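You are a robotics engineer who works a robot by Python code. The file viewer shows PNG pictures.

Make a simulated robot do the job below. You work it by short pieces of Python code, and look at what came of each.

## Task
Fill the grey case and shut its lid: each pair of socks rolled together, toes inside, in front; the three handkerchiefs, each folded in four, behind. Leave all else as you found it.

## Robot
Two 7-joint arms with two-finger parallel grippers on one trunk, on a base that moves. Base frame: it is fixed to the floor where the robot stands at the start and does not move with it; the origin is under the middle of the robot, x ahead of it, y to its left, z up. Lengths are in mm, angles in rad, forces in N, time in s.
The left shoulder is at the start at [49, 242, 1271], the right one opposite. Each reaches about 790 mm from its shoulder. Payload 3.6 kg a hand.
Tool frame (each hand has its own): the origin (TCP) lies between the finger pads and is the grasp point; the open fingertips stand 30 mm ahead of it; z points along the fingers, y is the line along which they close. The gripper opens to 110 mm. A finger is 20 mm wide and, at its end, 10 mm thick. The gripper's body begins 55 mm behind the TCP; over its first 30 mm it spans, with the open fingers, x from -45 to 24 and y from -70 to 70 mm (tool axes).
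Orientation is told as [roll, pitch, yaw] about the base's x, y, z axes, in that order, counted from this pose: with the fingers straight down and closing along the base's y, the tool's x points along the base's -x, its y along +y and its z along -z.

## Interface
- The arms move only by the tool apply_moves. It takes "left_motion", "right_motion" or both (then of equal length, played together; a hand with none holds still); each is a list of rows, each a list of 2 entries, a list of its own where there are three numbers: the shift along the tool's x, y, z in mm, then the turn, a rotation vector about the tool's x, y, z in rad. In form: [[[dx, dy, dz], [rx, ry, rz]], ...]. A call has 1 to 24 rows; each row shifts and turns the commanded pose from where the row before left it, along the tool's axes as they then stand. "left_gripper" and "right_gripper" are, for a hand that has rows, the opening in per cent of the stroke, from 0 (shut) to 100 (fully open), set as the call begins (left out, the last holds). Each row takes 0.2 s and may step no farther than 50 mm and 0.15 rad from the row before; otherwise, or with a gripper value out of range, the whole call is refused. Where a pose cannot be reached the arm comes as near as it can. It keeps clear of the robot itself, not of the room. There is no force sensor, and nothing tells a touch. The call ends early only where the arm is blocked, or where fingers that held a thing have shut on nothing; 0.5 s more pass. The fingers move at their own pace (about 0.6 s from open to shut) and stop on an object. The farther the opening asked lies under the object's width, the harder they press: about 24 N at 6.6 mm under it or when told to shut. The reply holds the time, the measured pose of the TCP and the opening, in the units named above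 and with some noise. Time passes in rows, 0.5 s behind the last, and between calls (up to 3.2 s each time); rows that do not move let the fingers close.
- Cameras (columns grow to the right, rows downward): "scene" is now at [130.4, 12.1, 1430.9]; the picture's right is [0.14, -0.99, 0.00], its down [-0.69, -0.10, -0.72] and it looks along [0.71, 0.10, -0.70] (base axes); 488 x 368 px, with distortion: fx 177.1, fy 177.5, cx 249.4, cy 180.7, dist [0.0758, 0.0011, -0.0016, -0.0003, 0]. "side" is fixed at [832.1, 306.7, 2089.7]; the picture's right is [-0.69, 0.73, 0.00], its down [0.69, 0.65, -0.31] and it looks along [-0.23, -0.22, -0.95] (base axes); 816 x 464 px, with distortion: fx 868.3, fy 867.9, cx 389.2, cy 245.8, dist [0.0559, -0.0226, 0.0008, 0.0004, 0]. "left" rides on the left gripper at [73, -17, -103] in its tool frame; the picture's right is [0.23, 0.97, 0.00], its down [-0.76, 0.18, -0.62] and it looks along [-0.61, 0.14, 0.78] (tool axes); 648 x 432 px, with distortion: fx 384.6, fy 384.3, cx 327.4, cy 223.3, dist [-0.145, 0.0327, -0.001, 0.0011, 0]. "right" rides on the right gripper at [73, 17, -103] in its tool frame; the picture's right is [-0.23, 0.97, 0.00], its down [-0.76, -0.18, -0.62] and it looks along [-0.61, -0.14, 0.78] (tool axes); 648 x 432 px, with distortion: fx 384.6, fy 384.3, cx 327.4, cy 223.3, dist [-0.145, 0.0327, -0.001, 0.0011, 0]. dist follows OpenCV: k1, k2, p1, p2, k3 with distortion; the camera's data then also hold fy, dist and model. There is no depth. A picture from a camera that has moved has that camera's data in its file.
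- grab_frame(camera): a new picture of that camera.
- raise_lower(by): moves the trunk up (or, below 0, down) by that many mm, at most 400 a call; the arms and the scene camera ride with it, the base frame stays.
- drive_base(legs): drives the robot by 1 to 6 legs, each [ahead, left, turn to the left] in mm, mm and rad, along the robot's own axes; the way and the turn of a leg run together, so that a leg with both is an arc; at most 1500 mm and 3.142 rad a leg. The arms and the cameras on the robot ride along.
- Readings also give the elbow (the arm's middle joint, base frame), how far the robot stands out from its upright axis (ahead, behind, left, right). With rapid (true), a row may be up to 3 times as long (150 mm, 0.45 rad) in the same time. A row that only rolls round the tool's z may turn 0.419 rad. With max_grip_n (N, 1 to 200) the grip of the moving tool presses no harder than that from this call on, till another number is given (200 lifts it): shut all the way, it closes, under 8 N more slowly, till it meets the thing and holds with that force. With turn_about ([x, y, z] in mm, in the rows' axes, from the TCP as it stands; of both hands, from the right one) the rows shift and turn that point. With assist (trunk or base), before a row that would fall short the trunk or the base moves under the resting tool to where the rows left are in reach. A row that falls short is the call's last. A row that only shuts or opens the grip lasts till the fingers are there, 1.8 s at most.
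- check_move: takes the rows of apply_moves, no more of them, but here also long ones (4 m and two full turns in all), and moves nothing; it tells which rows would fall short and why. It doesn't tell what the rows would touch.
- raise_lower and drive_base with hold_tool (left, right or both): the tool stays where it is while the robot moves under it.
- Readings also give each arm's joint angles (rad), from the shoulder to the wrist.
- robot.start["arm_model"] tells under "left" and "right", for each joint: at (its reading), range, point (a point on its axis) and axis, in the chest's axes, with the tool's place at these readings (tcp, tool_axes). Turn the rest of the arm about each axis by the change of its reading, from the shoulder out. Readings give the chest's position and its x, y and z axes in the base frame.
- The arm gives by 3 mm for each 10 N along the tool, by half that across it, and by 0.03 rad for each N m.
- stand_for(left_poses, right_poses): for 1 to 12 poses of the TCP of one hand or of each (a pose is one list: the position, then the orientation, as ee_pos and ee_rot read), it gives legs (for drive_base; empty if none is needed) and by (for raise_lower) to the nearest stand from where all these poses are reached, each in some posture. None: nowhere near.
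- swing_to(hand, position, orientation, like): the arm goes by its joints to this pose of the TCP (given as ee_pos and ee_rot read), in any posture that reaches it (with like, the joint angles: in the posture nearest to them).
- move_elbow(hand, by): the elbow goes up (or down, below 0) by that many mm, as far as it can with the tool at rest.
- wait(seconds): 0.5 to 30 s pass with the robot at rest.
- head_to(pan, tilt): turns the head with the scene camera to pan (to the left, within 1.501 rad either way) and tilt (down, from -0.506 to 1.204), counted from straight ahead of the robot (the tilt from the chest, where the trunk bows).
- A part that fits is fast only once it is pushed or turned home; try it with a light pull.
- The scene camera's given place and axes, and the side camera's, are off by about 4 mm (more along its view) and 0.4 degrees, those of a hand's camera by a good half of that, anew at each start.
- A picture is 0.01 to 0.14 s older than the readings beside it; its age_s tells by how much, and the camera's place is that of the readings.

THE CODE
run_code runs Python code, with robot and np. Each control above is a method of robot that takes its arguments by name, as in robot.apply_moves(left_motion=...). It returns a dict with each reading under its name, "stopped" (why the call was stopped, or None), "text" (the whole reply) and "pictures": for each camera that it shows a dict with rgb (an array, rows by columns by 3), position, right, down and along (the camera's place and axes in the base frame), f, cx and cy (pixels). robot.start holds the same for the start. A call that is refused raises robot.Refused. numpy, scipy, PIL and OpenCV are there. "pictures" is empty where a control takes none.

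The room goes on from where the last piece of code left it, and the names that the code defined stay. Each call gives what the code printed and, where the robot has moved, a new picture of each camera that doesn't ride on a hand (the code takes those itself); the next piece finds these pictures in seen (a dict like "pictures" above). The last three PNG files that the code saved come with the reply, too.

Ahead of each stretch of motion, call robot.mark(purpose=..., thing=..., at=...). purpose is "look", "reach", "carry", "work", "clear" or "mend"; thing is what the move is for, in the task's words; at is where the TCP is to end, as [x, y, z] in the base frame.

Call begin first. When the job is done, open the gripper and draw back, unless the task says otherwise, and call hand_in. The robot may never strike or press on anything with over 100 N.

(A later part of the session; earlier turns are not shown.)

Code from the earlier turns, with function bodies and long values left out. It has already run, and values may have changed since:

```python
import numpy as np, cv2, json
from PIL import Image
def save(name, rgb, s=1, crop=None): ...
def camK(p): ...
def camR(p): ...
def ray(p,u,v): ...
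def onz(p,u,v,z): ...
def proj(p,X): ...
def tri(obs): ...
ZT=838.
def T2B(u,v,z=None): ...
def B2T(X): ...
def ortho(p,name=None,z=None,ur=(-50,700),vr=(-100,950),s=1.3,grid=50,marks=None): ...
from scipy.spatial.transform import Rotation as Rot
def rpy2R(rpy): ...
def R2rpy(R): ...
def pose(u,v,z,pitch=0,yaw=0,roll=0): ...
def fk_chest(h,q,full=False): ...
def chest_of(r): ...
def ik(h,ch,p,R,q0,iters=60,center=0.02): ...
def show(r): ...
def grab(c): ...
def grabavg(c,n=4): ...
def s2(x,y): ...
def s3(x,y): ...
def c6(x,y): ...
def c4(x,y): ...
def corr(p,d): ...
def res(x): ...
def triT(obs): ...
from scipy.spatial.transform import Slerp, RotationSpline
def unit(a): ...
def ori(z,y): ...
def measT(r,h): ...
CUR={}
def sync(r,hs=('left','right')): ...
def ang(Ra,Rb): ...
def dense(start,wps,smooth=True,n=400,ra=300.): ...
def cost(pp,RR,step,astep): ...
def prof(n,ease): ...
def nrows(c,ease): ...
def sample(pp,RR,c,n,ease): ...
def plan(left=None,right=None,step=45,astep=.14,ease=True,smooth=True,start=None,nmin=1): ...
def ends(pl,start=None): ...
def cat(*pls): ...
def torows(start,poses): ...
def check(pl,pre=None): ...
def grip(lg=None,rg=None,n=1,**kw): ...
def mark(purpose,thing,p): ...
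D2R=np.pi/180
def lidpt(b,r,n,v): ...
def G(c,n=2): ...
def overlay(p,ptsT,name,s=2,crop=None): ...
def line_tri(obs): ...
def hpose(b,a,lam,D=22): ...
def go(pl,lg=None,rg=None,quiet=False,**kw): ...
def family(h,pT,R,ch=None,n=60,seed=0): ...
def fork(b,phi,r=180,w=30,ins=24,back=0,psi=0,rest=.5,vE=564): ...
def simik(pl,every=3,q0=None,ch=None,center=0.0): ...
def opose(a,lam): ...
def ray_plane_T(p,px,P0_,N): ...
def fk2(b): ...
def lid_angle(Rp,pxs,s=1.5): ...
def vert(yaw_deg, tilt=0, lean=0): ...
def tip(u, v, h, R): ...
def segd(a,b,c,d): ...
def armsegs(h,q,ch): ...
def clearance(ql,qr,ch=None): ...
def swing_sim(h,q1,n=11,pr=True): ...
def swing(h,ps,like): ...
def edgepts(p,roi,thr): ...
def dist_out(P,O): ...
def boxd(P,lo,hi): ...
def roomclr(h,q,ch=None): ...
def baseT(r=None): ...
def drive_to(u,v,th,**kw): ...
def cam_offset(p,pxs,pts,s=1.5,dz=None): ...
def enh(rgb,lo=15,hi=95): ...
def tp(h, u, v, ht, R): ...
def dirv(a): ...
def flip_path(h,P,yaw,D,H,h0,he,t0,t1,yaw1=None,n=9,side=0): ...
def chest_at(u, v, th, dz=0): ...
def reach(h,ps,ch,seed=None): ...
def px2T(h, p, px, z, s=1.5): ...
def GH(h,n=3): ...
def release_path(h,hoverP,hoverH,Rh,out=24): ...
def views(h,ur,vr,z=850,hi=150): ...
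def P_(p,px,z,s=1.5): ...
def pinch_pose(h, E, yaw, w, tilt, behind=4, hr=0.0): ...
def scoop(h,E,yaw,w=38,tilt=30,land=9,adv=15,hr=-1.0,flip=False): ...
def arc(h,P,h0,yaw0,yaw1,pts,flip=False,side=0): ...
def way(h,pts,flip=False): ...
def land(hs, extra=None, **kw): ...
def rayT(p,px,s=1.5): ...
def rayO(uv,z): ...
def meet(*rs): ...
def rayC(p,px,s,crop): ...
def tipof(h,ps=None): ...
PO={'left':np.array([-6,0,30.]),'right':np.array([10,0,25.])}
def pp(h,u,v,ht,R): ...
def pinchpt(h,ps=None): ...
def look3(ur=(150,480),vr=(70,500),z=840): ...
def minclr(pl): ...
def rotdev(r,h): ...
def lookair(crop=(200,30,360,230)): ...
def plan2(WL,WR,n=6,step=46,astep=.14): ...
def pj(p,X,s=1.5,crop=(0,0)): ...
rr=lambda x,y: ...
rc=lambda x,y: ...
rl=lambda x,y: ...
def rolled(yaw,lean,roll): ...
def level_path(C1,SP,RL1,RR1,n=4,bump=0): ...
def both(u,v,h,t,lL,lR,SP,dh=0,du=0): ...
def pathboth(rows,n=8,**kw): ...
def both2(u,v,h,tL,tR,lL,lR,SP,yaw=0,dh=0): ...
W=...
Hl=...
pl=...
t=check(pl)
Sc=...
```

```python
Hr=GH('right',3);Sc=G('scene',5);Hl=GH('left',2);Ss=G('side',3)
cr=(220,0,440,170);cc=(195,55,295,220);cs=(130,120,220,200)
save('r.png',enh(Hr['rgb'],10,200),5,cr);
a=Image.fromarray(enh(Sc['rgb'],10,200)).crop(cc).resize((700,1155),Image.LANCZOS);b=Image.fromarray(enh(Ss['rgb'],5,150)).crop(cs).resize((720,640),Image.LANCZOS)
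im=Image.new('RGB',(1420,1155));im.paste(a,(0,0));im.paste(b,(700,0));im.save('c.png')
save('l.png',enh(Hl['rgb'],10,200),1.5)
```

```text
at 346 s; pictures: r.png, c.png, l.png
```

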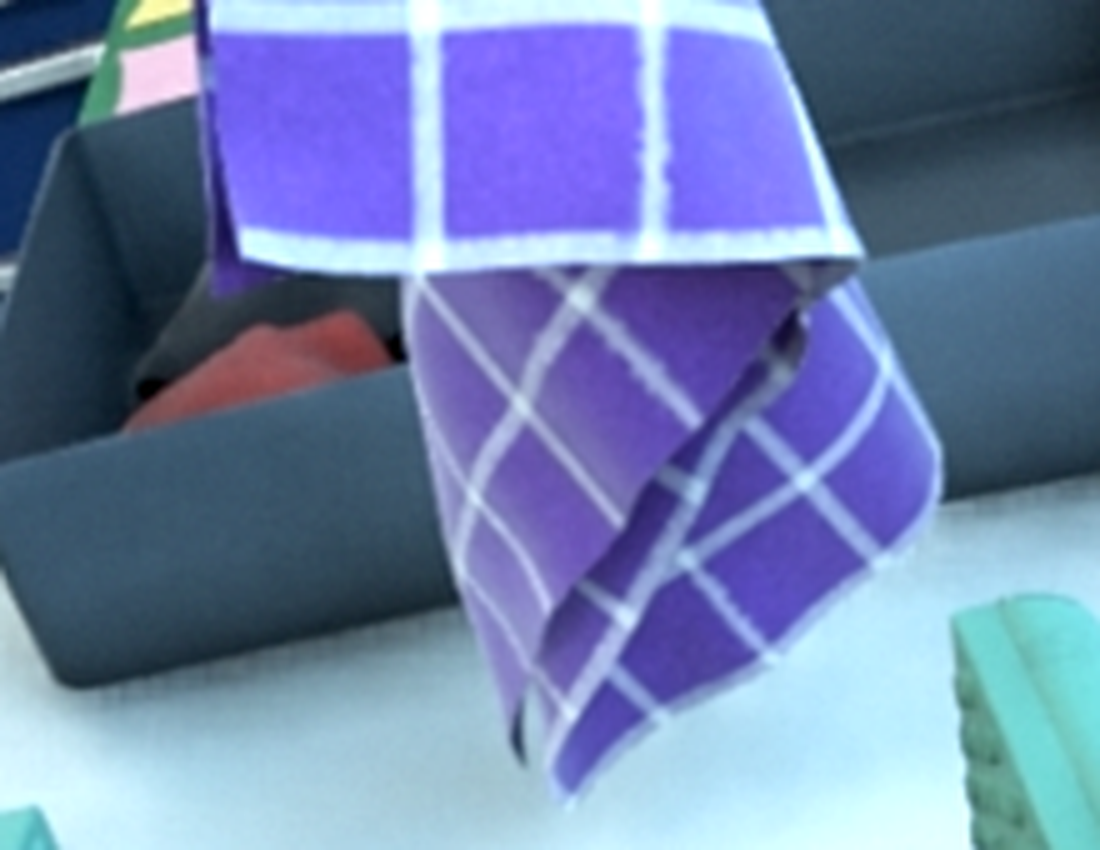

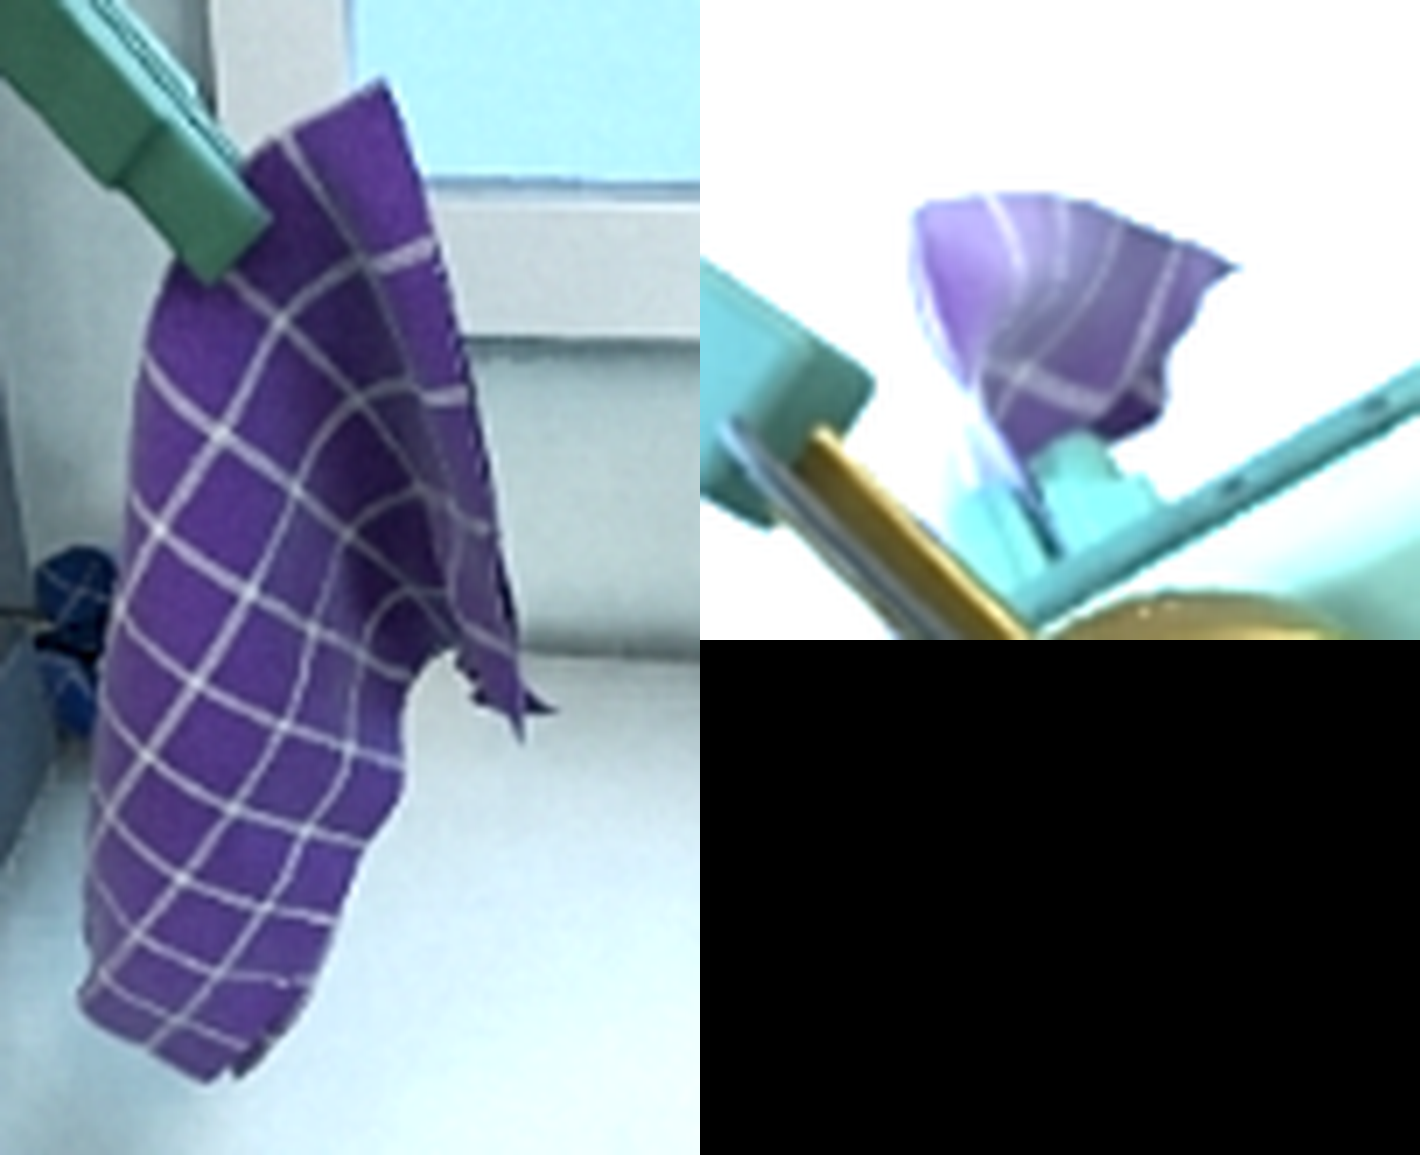

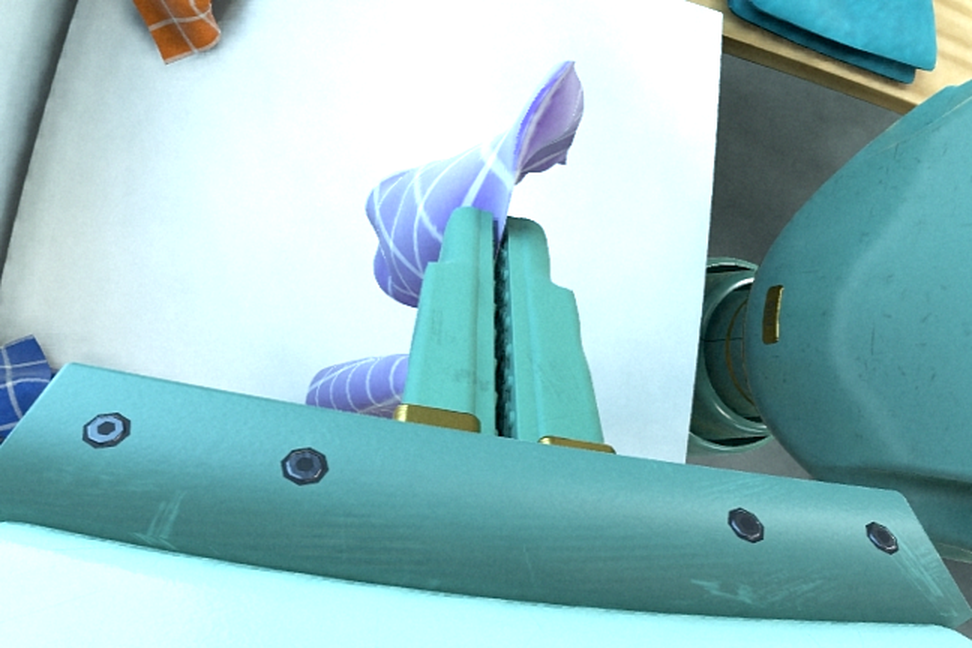

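```python
rr=lambda x,y:rayC(Hr,(x,y),5,cr);rc=lambda x,y:rayC(Sc,(x,y),7,cc);rs=lambda x,y:rayC(Ss,(x-700,y),8,cs);rl=lambda x,y:rayT(Hl,(x,y))
print('outer c',meet(rr(240,256),rc(558,710)),meet(rr(240,256),rs(1240,266)))
print('inner c',meet(rr(215,295),rc(522,742)),meet(rr(215,295),rc(522,742),rl(565,163)))
print('inner e1',meet(rr(205,75),rc(515,665)))
print('E1',meet(rc(386,80),rl(572,62)))
for px in[(428,275),(652,262),(860,255)]:print(px,[P_(Hr,(cr[0]*5+px[0],px[1]),ZT+h,5).round() for h in(245,235,225)])
print(meet(rr(428,275),rs(1075,200)),meet(rr(652,262),rs(990,195)),meet(rr(860,255),rs(915,210)),meet(rr(860,255),rl(367,205)))
```

```text
outer c (array([220.2, 303.8, 237.1]), [1.5, 1.5]) (array([214.6, 313.1, 231.9]), [2.6, 2.6])
inner c (array([213.7, 312.6, 229.5]), [2.2, 2.2]) (array([212.7, 314.8, 228.7]), [2.1, 3.4, 2.6])
inner e1 (array([219.5, 317.6, 254. ]), [0.9, 0.9])
E1 (array([248.3, 357.6, 374.3]), [3.0, 3.0])
(428, 275) [array([ 247.,  264., 1083.]), array([ 244.,  286., 1073.]), array([ 242.,  308., 1063.])]
(652, 262) [array([ 271.,  254., 1083.]), array([ 271.,  275., 1073.]), array([ 271.,  296., 1063.])]
(860, 255) [array([ 292.,  246., 1083.]), array([ 294.,  265., 1073.]), array([ 296.,  285., 1063.])]
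(array([236.2, 289.8, 233.4]), [7.7, 7.7]) (array([255.3, 280.4, 232.8]), [15.9, 15.9]) (array([272.7, 272.9, 231.3]), [22.1, 22.1]) (array([303.6, 344.4, 195.1]), [0.4, 0.4])
at 346 s; pictures: none, as the robot has not moved
```

```python
pl=plan(left=[tp('left',248,397,340,vert(238,0,45))],right=[tp('right',262,245,240,vert(-27,0,86))],astep=.10)
t=check(pl);minclr(pl)
if 'every row' in t:
    mark('reach','purple handkerchief',[262,245,ZT+240]);go(pl,rg=60)
    for i in range(6):Hr=GH('right',1)
    Sc=G('scene',3);Hr=GH('right',2);Hl=GH('left',1);Ss=G('side',2)
    cc=(205,55,305,220);cs=(70,110,200,230)
    save('r.png',enh(Hr['rgb'],10,200),1.5)
    a=Image.fromarray(enh(Sc['rgb'],10,200)).crop(cc).resize((700,1155),Image.LANCZOS);b=Image.fromarray(enh(Ss['rgb'],5,150)).crop(cs).resize((780,720),Image.LANCZOS)
    im=Image.new('RGB',(1480,1155));im.paste(a,(0,0));im.paste(b,(700,0));im.save('c.png')
    save('l.png',enh(Hl['rgb'],10,200),1.5)
```

```text
check: every row is in reach
clearance [259, 252, 245, 238, 231, 223, 215, 207, 199, 190, 181, 177] q [ 2.02  0.65 -1.01  2.06 -2.33  1.97  0.24] [ 1.83  1.07 -1.7   2.23 -0.42 -0.05 -1.17]
t=348.6 stopped=None
l: T[ 232.3  395.6 1211. ] z[ 0.6  -0.38 -0.71] y[-0.53 -0.85  0.  ] open 1.9 q[ 2.03  0.65 -1.02  2.06 -2.32  1.96  0.25] elb[ 108.   714.9 1197. ]
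r: T[ 244.6  221.7 1081.2] z[ 0.45  0.89 -0.07] y[ 0.89 -0.45 -0.  ] open 60.0 q[ 1.83  1.07 -1.71  2.23 -0.43 -0.05 -1.15] elb[  11.4 -195.4 1122. ]
at 350 s; pictures: scene, side, r.png, c.png, l.png
```

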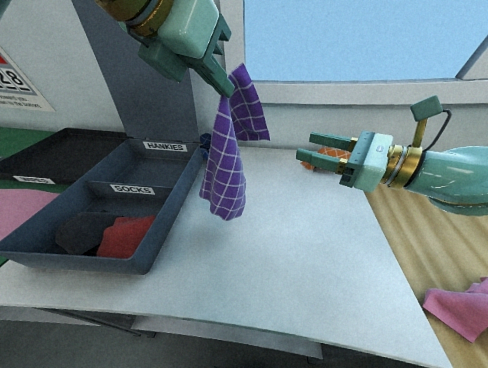

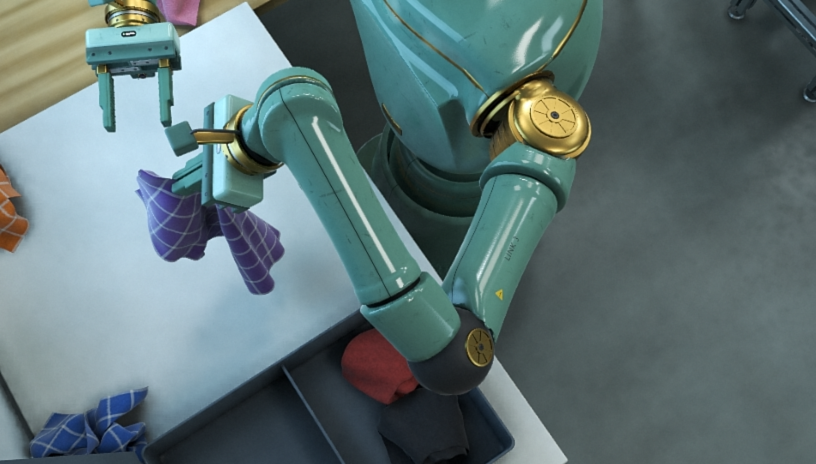

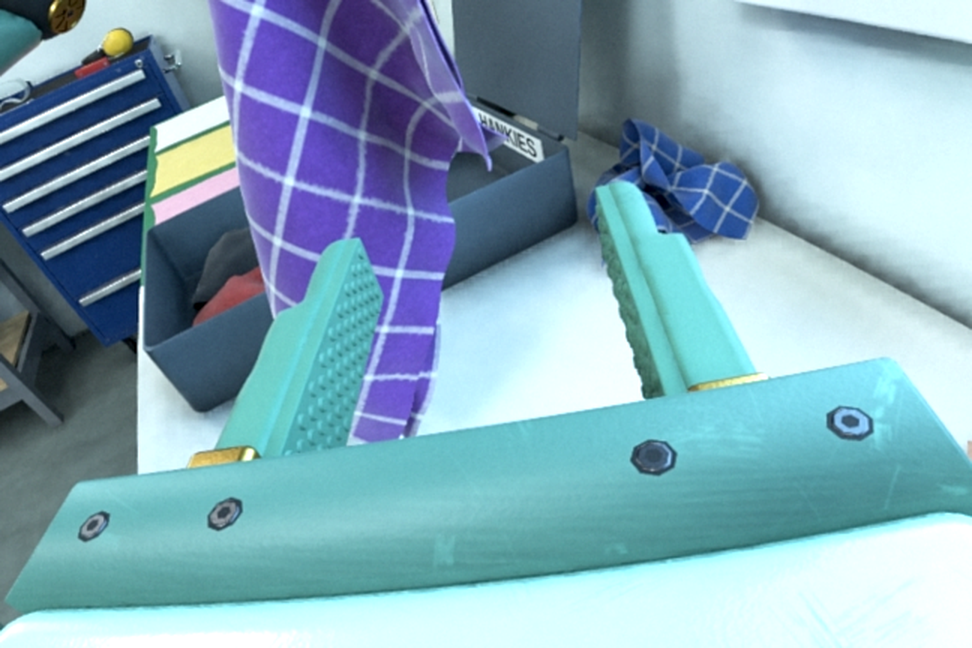

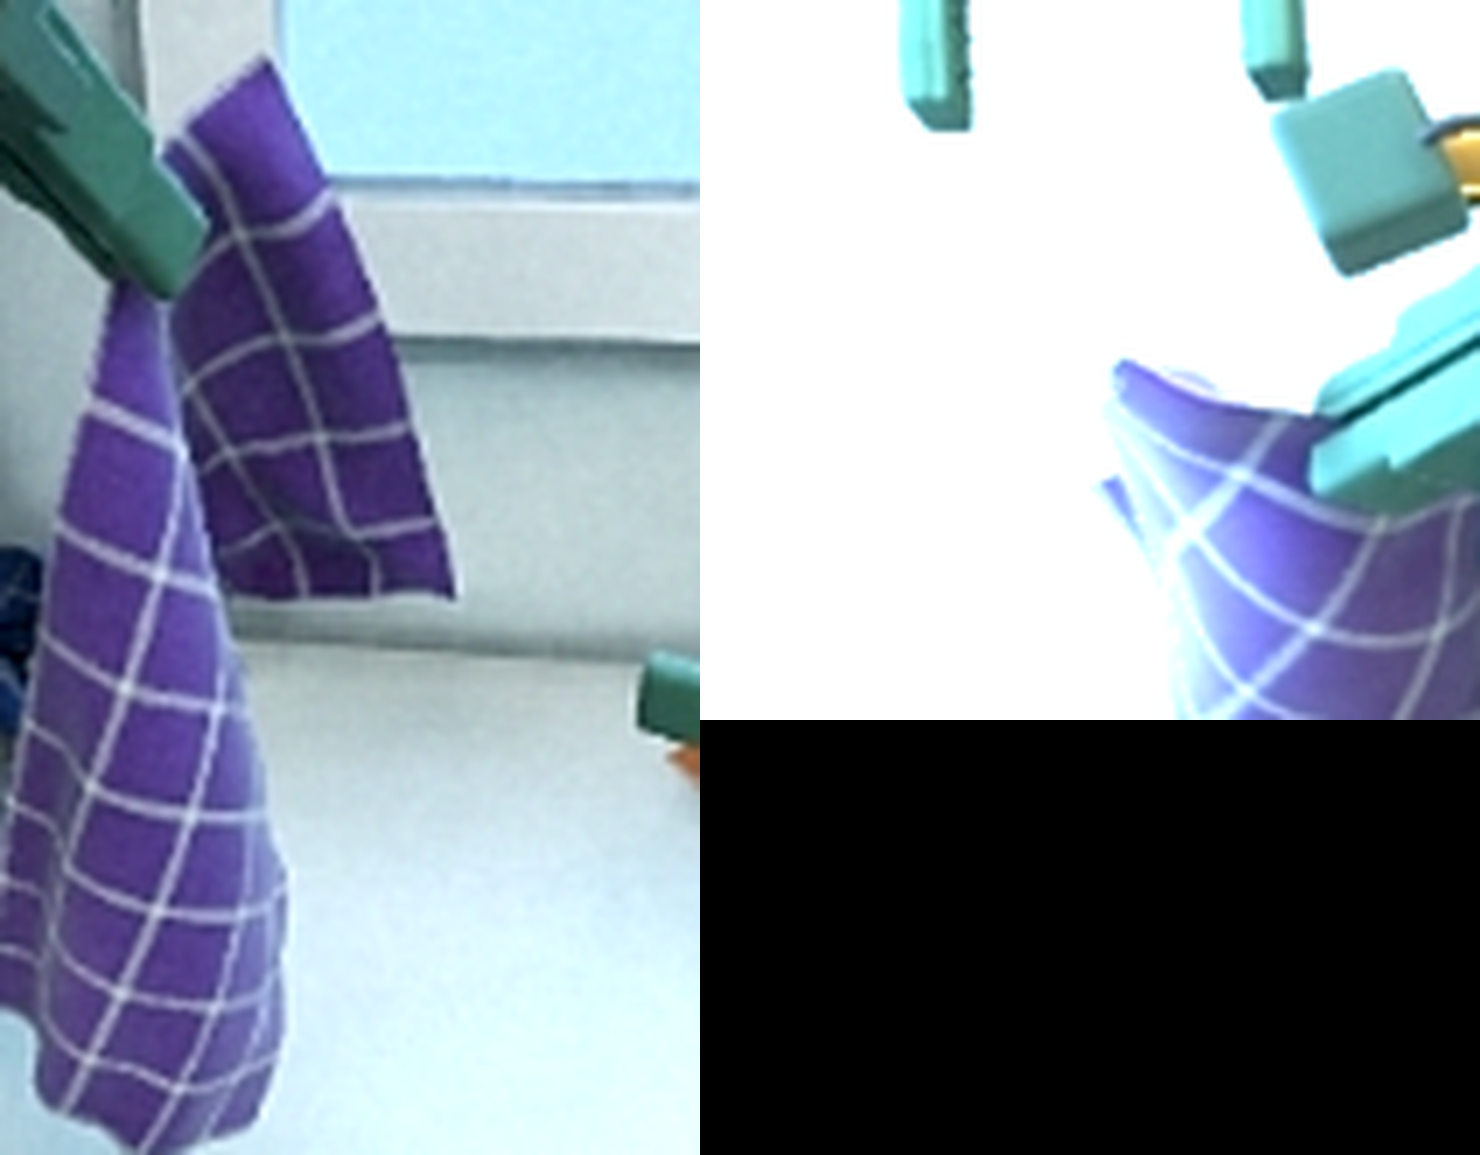

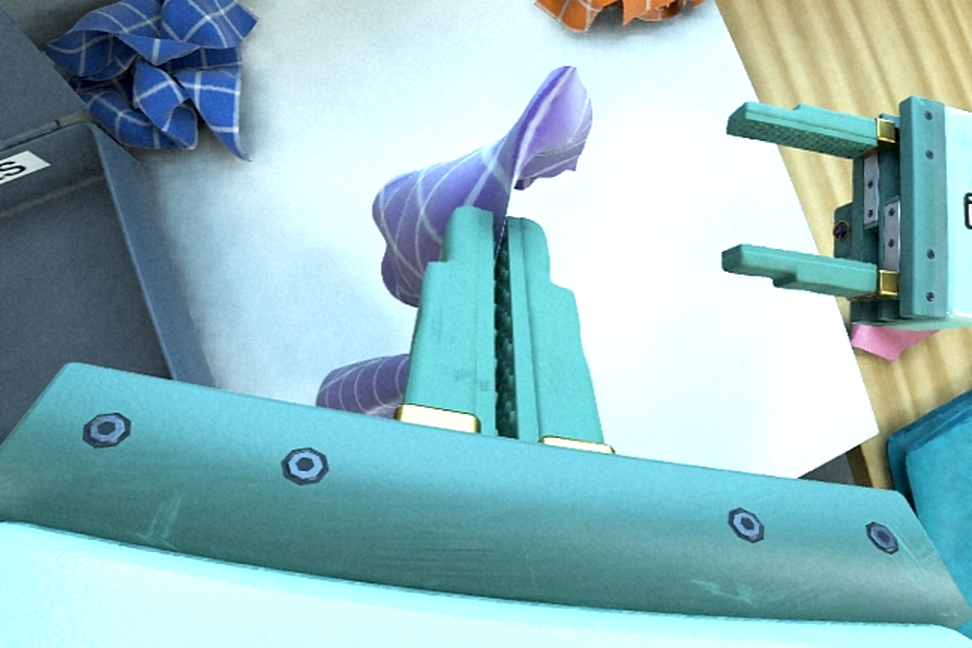

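```python
rr=lambda x,y:rayT(Hr,(x,y));rc=lambda x,y:rayC(Sc,(x,y),7,cc);rs=lambda x,y:rayC(Ss,(x-700,y),6,cs);rl=lambda x,y:rayT(Hl,(x,y))
A=meet(rr(490,168),rc(456,598));print('inner',A,meet(rr(490,168),rc(456,598),rl(575,170)))
print('outer',meet(rr(507,140),rc(452,590)),meet(rr(507,140),rs(1092,490)))
print('e1',meet(rr(467,103),rc(438,521)),'E1',meet(rc(268,58),rl(570,67)))
print('h1',meet(rr(468,148),rc(376,597)),meet(rr(458,150),rc(302,598)))
Rg=vert(-27,0,86);z=Rg[:,2]
F=A[0]+24*z+9*Rg[:,0]+4*Rg[:,1];print(F)
pl=plan(right=[tp('right',*F,Rg)],step=30);simik(pl,1)
```

```text
inner (array([293.4, 314.9, 226.9]), [1.1, 1.1]) (array([291.5, 314.6, 227.3]), [1.5, 1.8, 2.0])
outer (array([302.1, 317.2, 229.5]), [3.3, 3.3]) (array([303.2, 316.9, 232.7]), [0.1, 0.1])
e1 (array([294.3, 322.5, 251.9]), [1.8, 1.8]) E1 (array([275. , 370.8, 372.7]), [2.0, 2.0])
h1 (array([295.9, 341.1, 225.2]), [0.1, 0.1]) (array([300.7, 365.9, 217.4]), [2.6, 2.6])
[308.11827552 334.97548511 234.20392108]
r 0 [ 252.  235. 1080.] [ 1.84  1.01 -1.72  2.21 -0.42 -0.09 -1.14] err 0.0 0.0 elb [  27. -186. 1123.]
r 1 [ 263.  257. 1079.] [ 1.85  0.93 -1.74  2.16 -0.39 -0.14 -1.13] err 0.0 0.0 elb [  48. -169. 1126.]
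r 2 [ 274.  279. 1077.] [ 1.86  0.84 -1.75  2.1  -0.37 -0.18 -1.12] err 0.0 0.0 elb [  68. -150. 1129.]
r 3 [ 285.  301. 1076.] [ 1.86  0.76 -1.75  2.04 -0.36 -0.2  -1.11] err 0.0 0.0 elb [  85. -131. 1130.]
r 4 [ 291.  312. 1075.] [ 1.86  0.72 -1.75  2.01 -0.35 -0.22 -1.1 ] err 0.0 0.0 elb [  93. -121. 1130.]
at 350 s; pictures: none, as the robot has not moved
```

```python
Rg=vert(-11,0,86);z=Rg[:,2];F=np.array([301.5,341,238.])
pl=plan(right=[tp('right',*(F-48*z),Rg),tp('right',*F,Rg)],step=32);simik(pl,2)
t=check(pl)
if 'every row' in t:
    mark('reach','purple handkerchief',F+[0,0,ZT]);go(pl,rg=52)
    Hr=GH('right',1);Sc=G('scene',2);Hl=GH('left',1)
    save('h.png',np.hstack([enh(Hl['rgb'],10,200),enh(Hr['rgb'],10,200)]),1.3);save('c.png',enh(Sc['rgb'],10,200),6,(195,55,345,225))
```

```text
r 0 [ 258.  230. 1082.] [ 1.73  1.02 -1.59  2.13 -0.49  0.1  -1.19] err 0.0 0.0 elb [  26. -187. 1107.]
r 2 [ 285.  275. 1082.] [ 1.62  0.8  -1.43  1.85 -0.55  0.44 -1.35] err 0.0 0.0 elb [  74. -141. 1082.]
r 4 [ 292.  315. 1079.] [ 1.64  0.68 -1.47  1.8  -0.56  0.36 -1.3 ] err 0.0 0.0 elb [  97. -112. 1084.]
check: every row is in reach
t=351.5 stopped=None
l: T[ 232.2  395.3 1210.9] z[ 0.6  -0.38 -0.71] y[-0.53 -0.85  0.  ] open 1.9 q[ 2.03  0.65 -1.02  2.06 -2.32  1.96  0.25] elb[ 107.8  714.9 1196. ]
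r: T[ 292.   315.2 1079. ] z[ 0.19  0.98 -0.07] y[ 0.98 -0.19 -0.  ] open 52.0 q[ 1.64  0.69 -1.46  1.8  -0.55  0.36 -1.31] elb[  96.2 -112.6 1083. ]
at 351 s; pictures: scene, side, h.png, c.png
```

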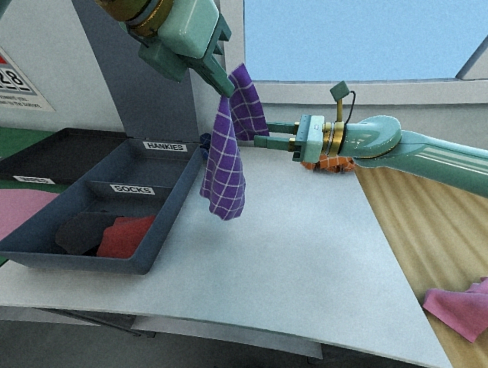

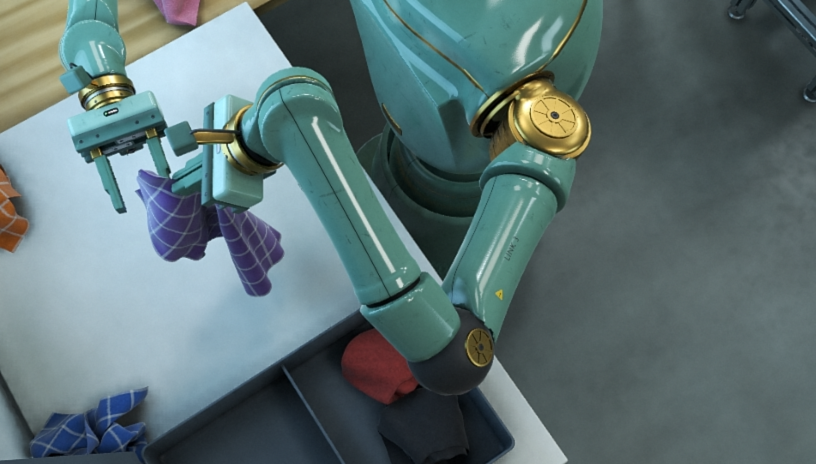

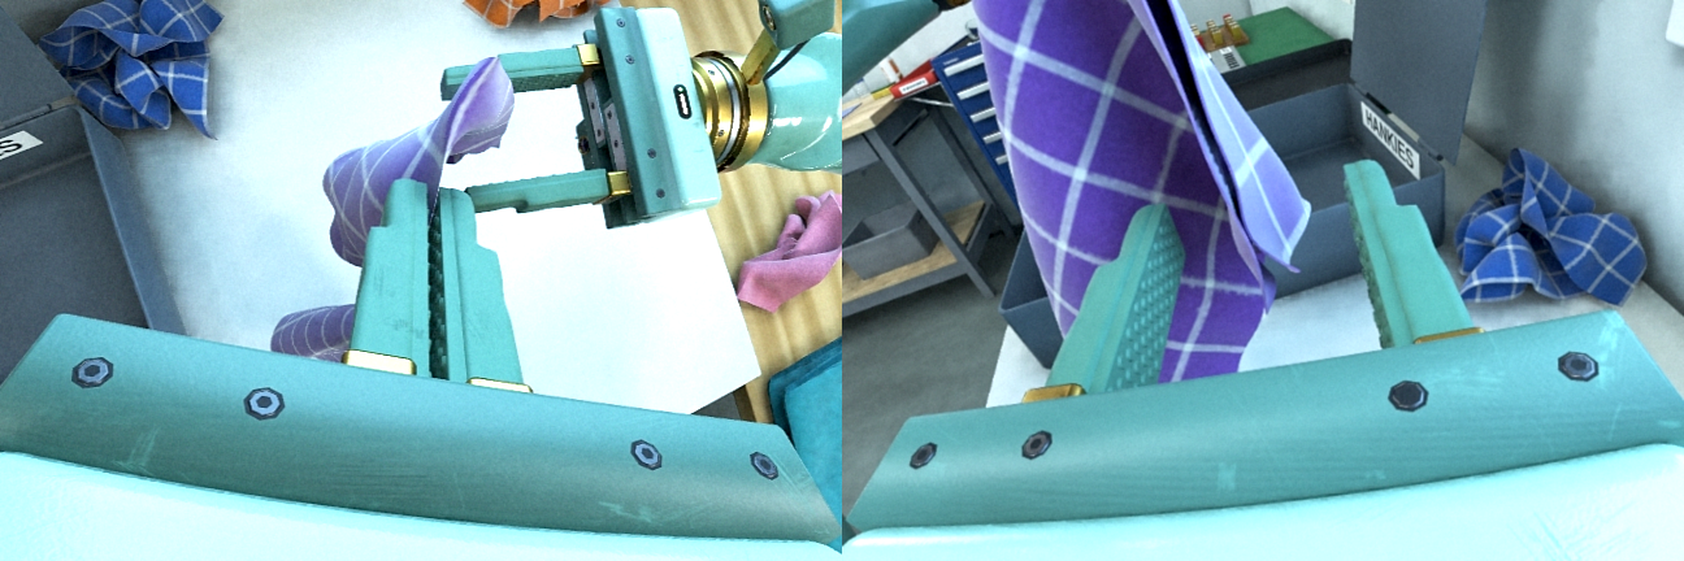

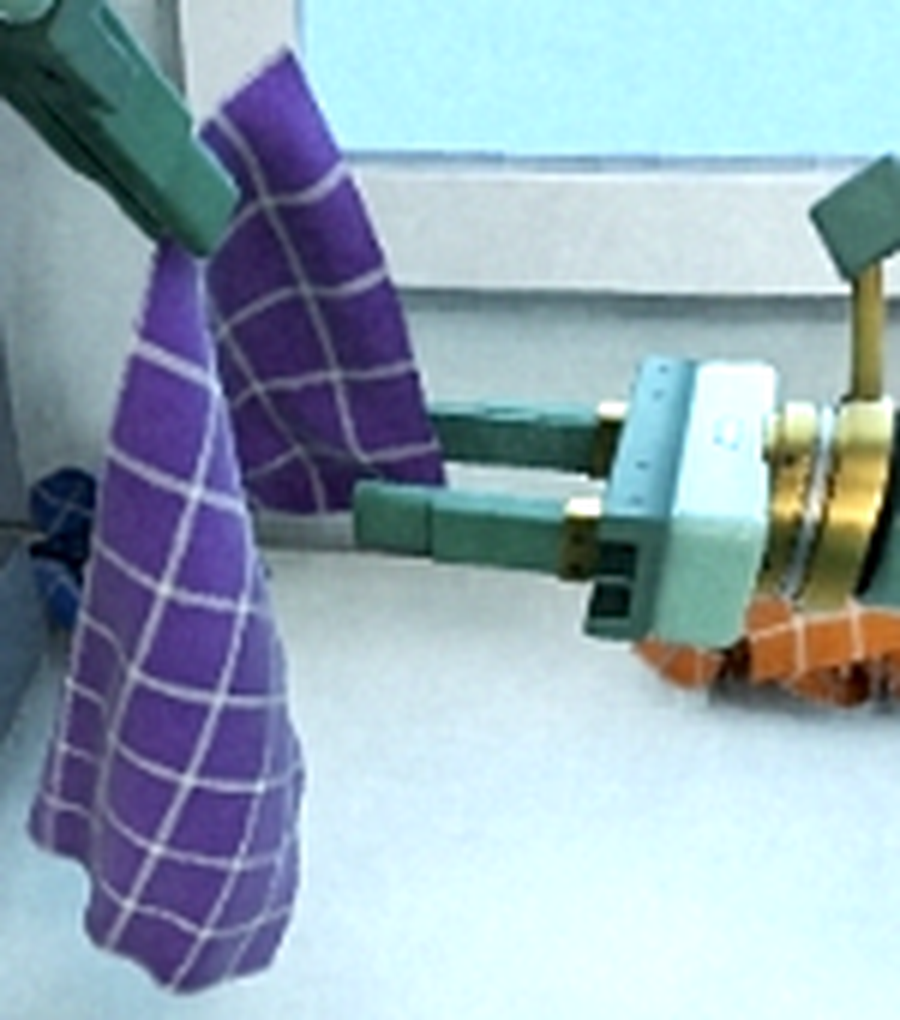

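```python
grip(rg=0)
PO['right']=np.array([0.,0,30]);PO['left']=np.array([0.,0,30])
def level_path(C1,d1,RL1,RR1,n=4,bump=0,slack=3):
    a=pinchpt('left');b=pinchpt('right');C0=(a+b)/2;d0=unit(a-b);L0=np.linalg.norm(a-b);SP=np.linalg.norm(d1);d1=unit(d1)
    sl=Slerp([0,1],Rot.from_matrix([CUR['left'][1],RL1]));sr=Slerp([0,1],Rot.from_matrix([CUR['right'][1],RR1]))
    om=np.arccos(d0@d1);WL=[];WR=[]
    for f in np.linspace(0,1,n+1)[1:]:
        d=(np.sin((1-f)*om)*d0+np.sin(f*om)*d1)/np.sin(om);L=L0+(SP-L0)*f-slack*np.sin(np.pi*f);C=C0+(np.array(C1)-C0)*f+[0,0,bump*np.sin(np.pi*f)]
        WL.append(pp('left',*(C+d*L/2),sl(f).as_matrix()));WR.append(pp('right',*(C-d*L/2),sr(f).as_matrix()))
    return WL,WR
print(np.linalg.norm(pinchpt('left')-pinchpt('right')))
WL,WR=level_path((335,335,292),np.array([0,126,-29.]),vert(180,0,70),vert(0,0,22),bump=10)
pl=plan2(WL,WR,n=10,astep=.12)
t=check(pl);minclr(pl);simik(pl,3)
if 'every row' in t:
    mark('work','purple handkerchief',[335,335,ZT+292]);go(pl)
    Hr=GH('right',1);Hl=GH('left',1);Sc=G('scene',3);Ss=G('side',2)
    save('c.png',enh(Sc['rgb'],10,200),5,(170,40,350,240));save('h.png',np.hstack([enh(Hl['rgb'],10,200),enh(Hr['rgb'],10,200)]),1.3)
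```

```text
t=352.2 stopped=None
l: T[ 232.2  395.6 1210.9] z[ 0.6  -0.38 -0.71] y[-0.53 -0.85  0.  ] open 1.9 q[ 2.03  0.65 -1.02  2.06 -2.32  1.96  0.25] elb[ 107.8  714.9 1196. ]
r: T[ 292.3  315.2 1078.9] z[ 0.19  0.98 -0.07] y[ 0.98 -0.19 -0.  ] open 2.3 q[ 1.64  0.69 -1.46  1.8  -0.55  0.36 -1.31] elb[  96.2 -112.6 1083. ]
128.07126922147683
check: every row is in reach
clearance [124, 124, 124, 124, 124, 123, 122, 121, 120, 118, 116, 115, 114] q [ 1.46  0.61 -0.71  1.43 -1.53  1.57 -1.26] [ 2.47  0.17 -2.09  0.99 -1.04  1.71 -1.44]
l 0 [ 235.  398. 1210.] [ 1.99  0.67 -0.99  2.06 -2.3   1.91  0.21] err 0.0 0.0 elb [ 107.  721. 1186.]
l 3 [ 254.  410. 1203.] [ 1.8   0.75 -0.85  2.03 -2.15  1.7   0.  ] err 0.0 0.0 elb [ 101.  742. 1141.]
l 6 [ 283.  419. 1185.] [ 1.59  0.76 -0.73  1.89 -1.89  1.49 -0.4 ] err 0.0 0.0 elb [  95.  748. 1092.]
l 9 [ 314.  418. 1158.] [ 1.47  0.69 -0.69  1.65 -1.64  1.48 -0.89] err 0.0 0.0 elb [ 104.  731. 1061.]
l 12 [ 336.  413. 1137.] [ 1.46  0.61 -0.71  1.43 -1.53  1.57 -1.26] err 0.0 0.0 elb [ 117.  707. 1053.]
r 0 [ 295.  311. 1084.] [ 1.73  0.69 -1.52  1.79 -0.57  0.39 -1.26] err 0.0 0.0 elb [  98. -114. 1103.]
r 3 [ 305.  291. 1109.] [ 2.03  0.67 -1.73  1.69 -0.67  0.63 -1.14] err 0.0 0.0 elb [  95. -108. 1178.]
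r 6 [ 317.  273. 1139.] [ 2.29  0.54 -1.88  1.48 -0.81  1.03 -1.14] err 0.0 0.0 elb [  92.  -73. 1246.]
r 9 [ 326.  265. 1162.] [ 2.42  0.33 -2.    1.21 -0.94  1.44 -1.28] err 0.0 0.0 elb [  92.  -15. 1288.]
r 12 [ 332.  265. 1173.] [ 2.47  0.17 -2.09  0.99 -1.04  1.71 -1.44] err 0.0 0.0 elb [  93.   35. 1303.]
t=355.5 stopped=None
l: T[ 336.2  413.1 1137.3] z[ 0.   -0.94 -0.34] y[-1. -0. -0.] open 1.9 q[ 1.45  0.6  -0.69  1.43 -1.54  1.58 -1.25] elb[ 116.3  705.8 1050.1]
r: T[ 330.9  264.  1173.6] z[ 0.    0.37 -0.93] y[ 1. -0.  0.] open 2.3 q[ 2.48  0.17 -2.09  1.01 -1.03  1.71 -1.44] elb[  91.9   34.4 1305. ]
at 356 s; pictures: scene, side, c.png, h.png
```

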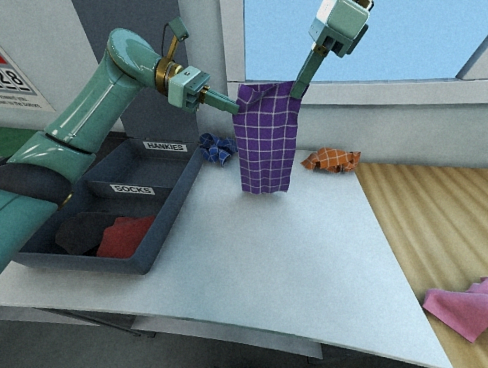

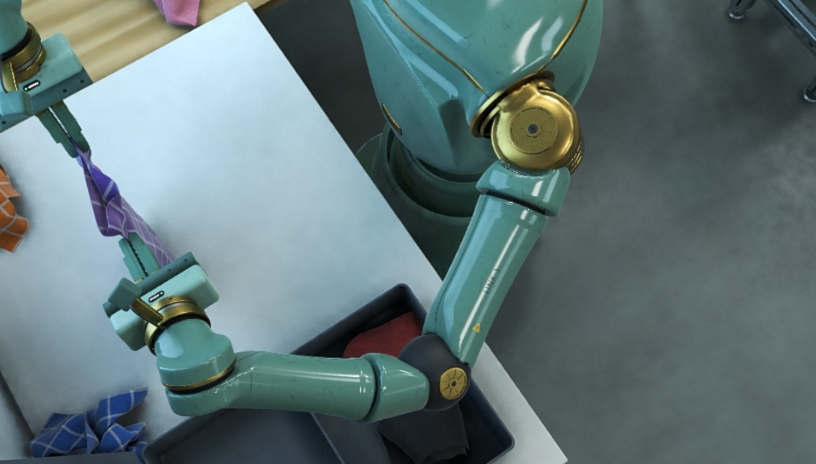

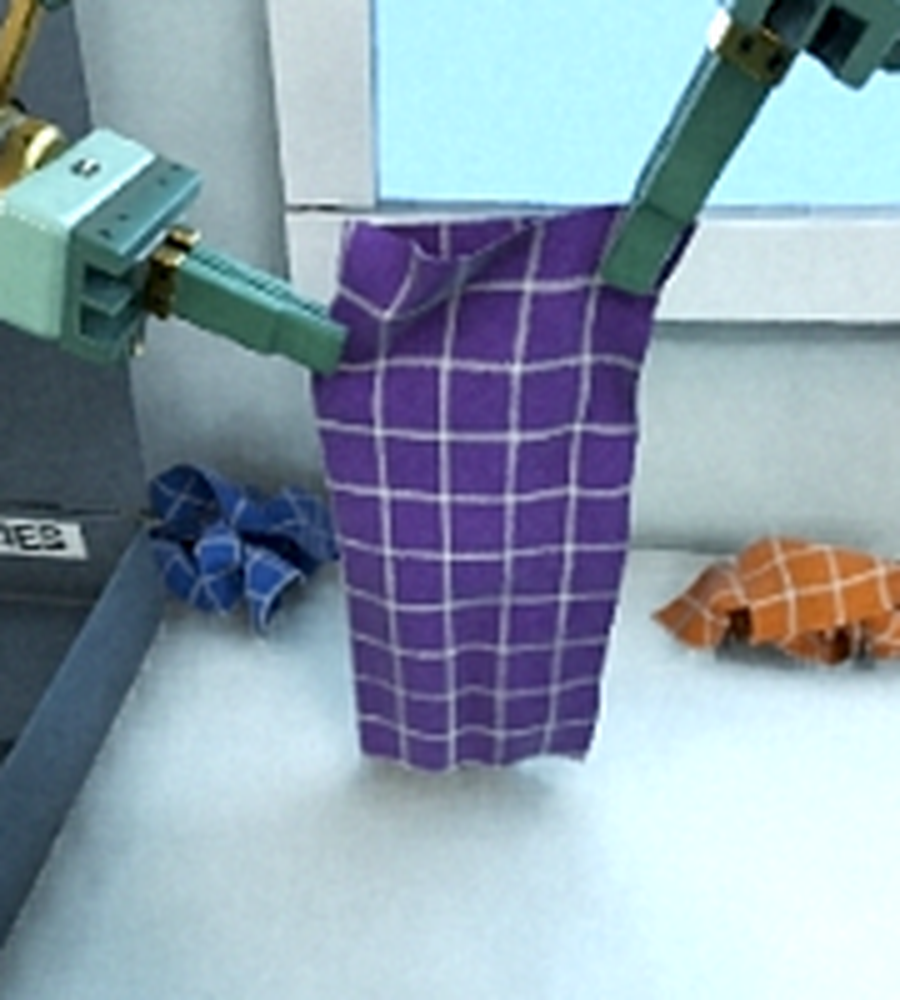

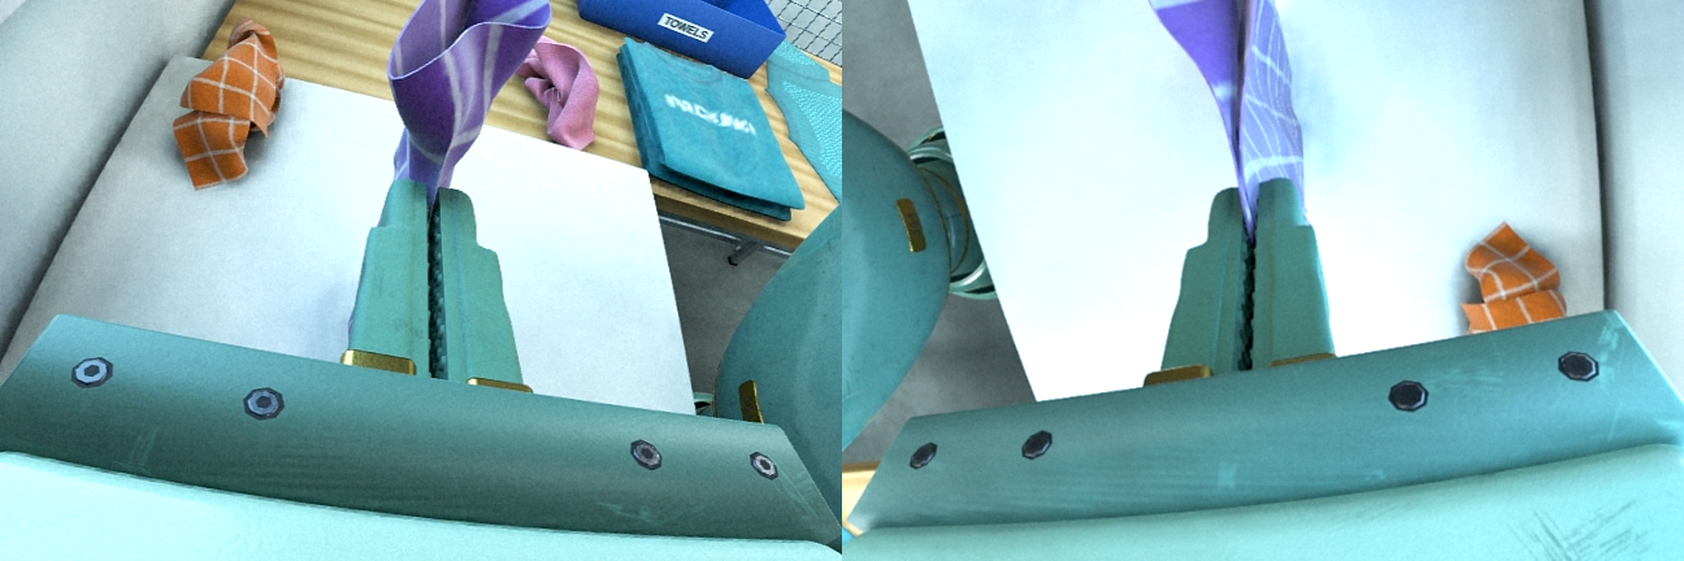

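```python
def W2(u,v,h,phi,RL,RR,yaw=0,SP=126,dt=29):
    e=np.r_[dirv(yaw+90)*SP/2,0];a=dt/2*np.r_[np.sin(phi*D2R)*dirv(yaw),np.cos(phi*D2R)];C=np.array([u,v,h])
    return pp('left',*(C+e-a),RL),pp('right',*(C-e+a),RR)
def path2(rows,n=8,**kw):
    W=[W2(*r) for r in rows];return plan2([w[0] for w in W],[w[1] for w in W],n=n,**kw)
pl=path2([(290,335,243,-3,vert(180,-3,67),vert(0,4,22)),(245,335,194,-6,vert(180,-6,63),vert(0,7,22)),(200,335,148,-8,vert(180,-8,59),vert(0,9,22)),(155,335,106,-10,vert(180,-9,55),vert(0,10,22))],n=9)
t=check(pl);minclr(pl);simik(pl,3)
if 'every row' in t:
    mark('work','purple handkerchief',[155,335,ZT+106]);go(pl)
    Ss,Sc,Hl,Hr=look3((100,400),(200,500))
```

```text
check: every row is in reach
clearance [113, 112, 111, 109, 106, 104, 102, 100, 99] q [ 0.86  0.99 -0.71  2.33 -1.85  1.16 -0.92] [ 2.66  0.37 -2.31  2.29 -1.39  0.55 -0.19]
l 0 [ 323.  413. 1124.] [ 1.4   0.63 -0.69  1.51 -1.55  1.55 -1.23] err 0.0 0.0 elb [ 109.  715. 1040.]
l 3 [ 259.  412. 1056.] [ 1.17  0.78 -0.66  1.89 -1.61  1.39 -1.13] err 0.0 0.0 elb [  62.  754. 1001.]
l 6 [186. 410. 985.] [ 0.95  0.93 -0.68  2.22 -1.76  1.22 -0.99] err 0.0 0.0 elb [  9. 788. 984.]
l 8 [156. 410. 958.] [ 0.86  0.99 -0.71  2.33 -1.85  1.16 -0.92] err 0.0 0.0 elb [-11. 798. 982.]
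r 0 [ 318.  265. 1159.] [ 2.49  0.23 -2.08  1.16 -1.02  1.59 -1.34] err 0.0 0.0 elb [  87.   16. 1307.]
r 3 [ 250.  265. 1089.] [ 2.55  0.41 -2.1   1.73 -1.07  1.13 -0.93] err 0.0 0.0 elb [  64.  -39. 1312.]
r 6 [ 175.  265. 1015.] [ 2.62  0.43 -2.23  2.15 -1.25  0.72 -0.46] err 0.0 0.0 elb [  52.  -46. 1322.]
r 8 [144. 265. 987.] [ 2.66  0.37 -2.31  2.29 -1.39  0.55 -0.19] err 0.0 0.0 elb [  48.  -29. 1334.]
t=358.6 stopped=None
l: T[156.3 409.9 957.7] z[ 0.09 -0.82 -0.56] y[-0.99 -0.   -0.16] open 1.9 q[ 0.85  0.98 -0.7   2.33 -1.86  1.17 -0.92] elb[-11.2 798.1 979. ]
r: T[143.4 264.7 986.1] z[ 0.16  0.38 -0.91] y[ 0.99 -0.    0.17] open 2.3 q[ 2.56  0.45 -2.2   2.3  -1.53  0.69 -0.16] elb[  61.2  -49.9 1307.9]
at 359 s; pictures: scene, side, o.png, c.png, h.png
```

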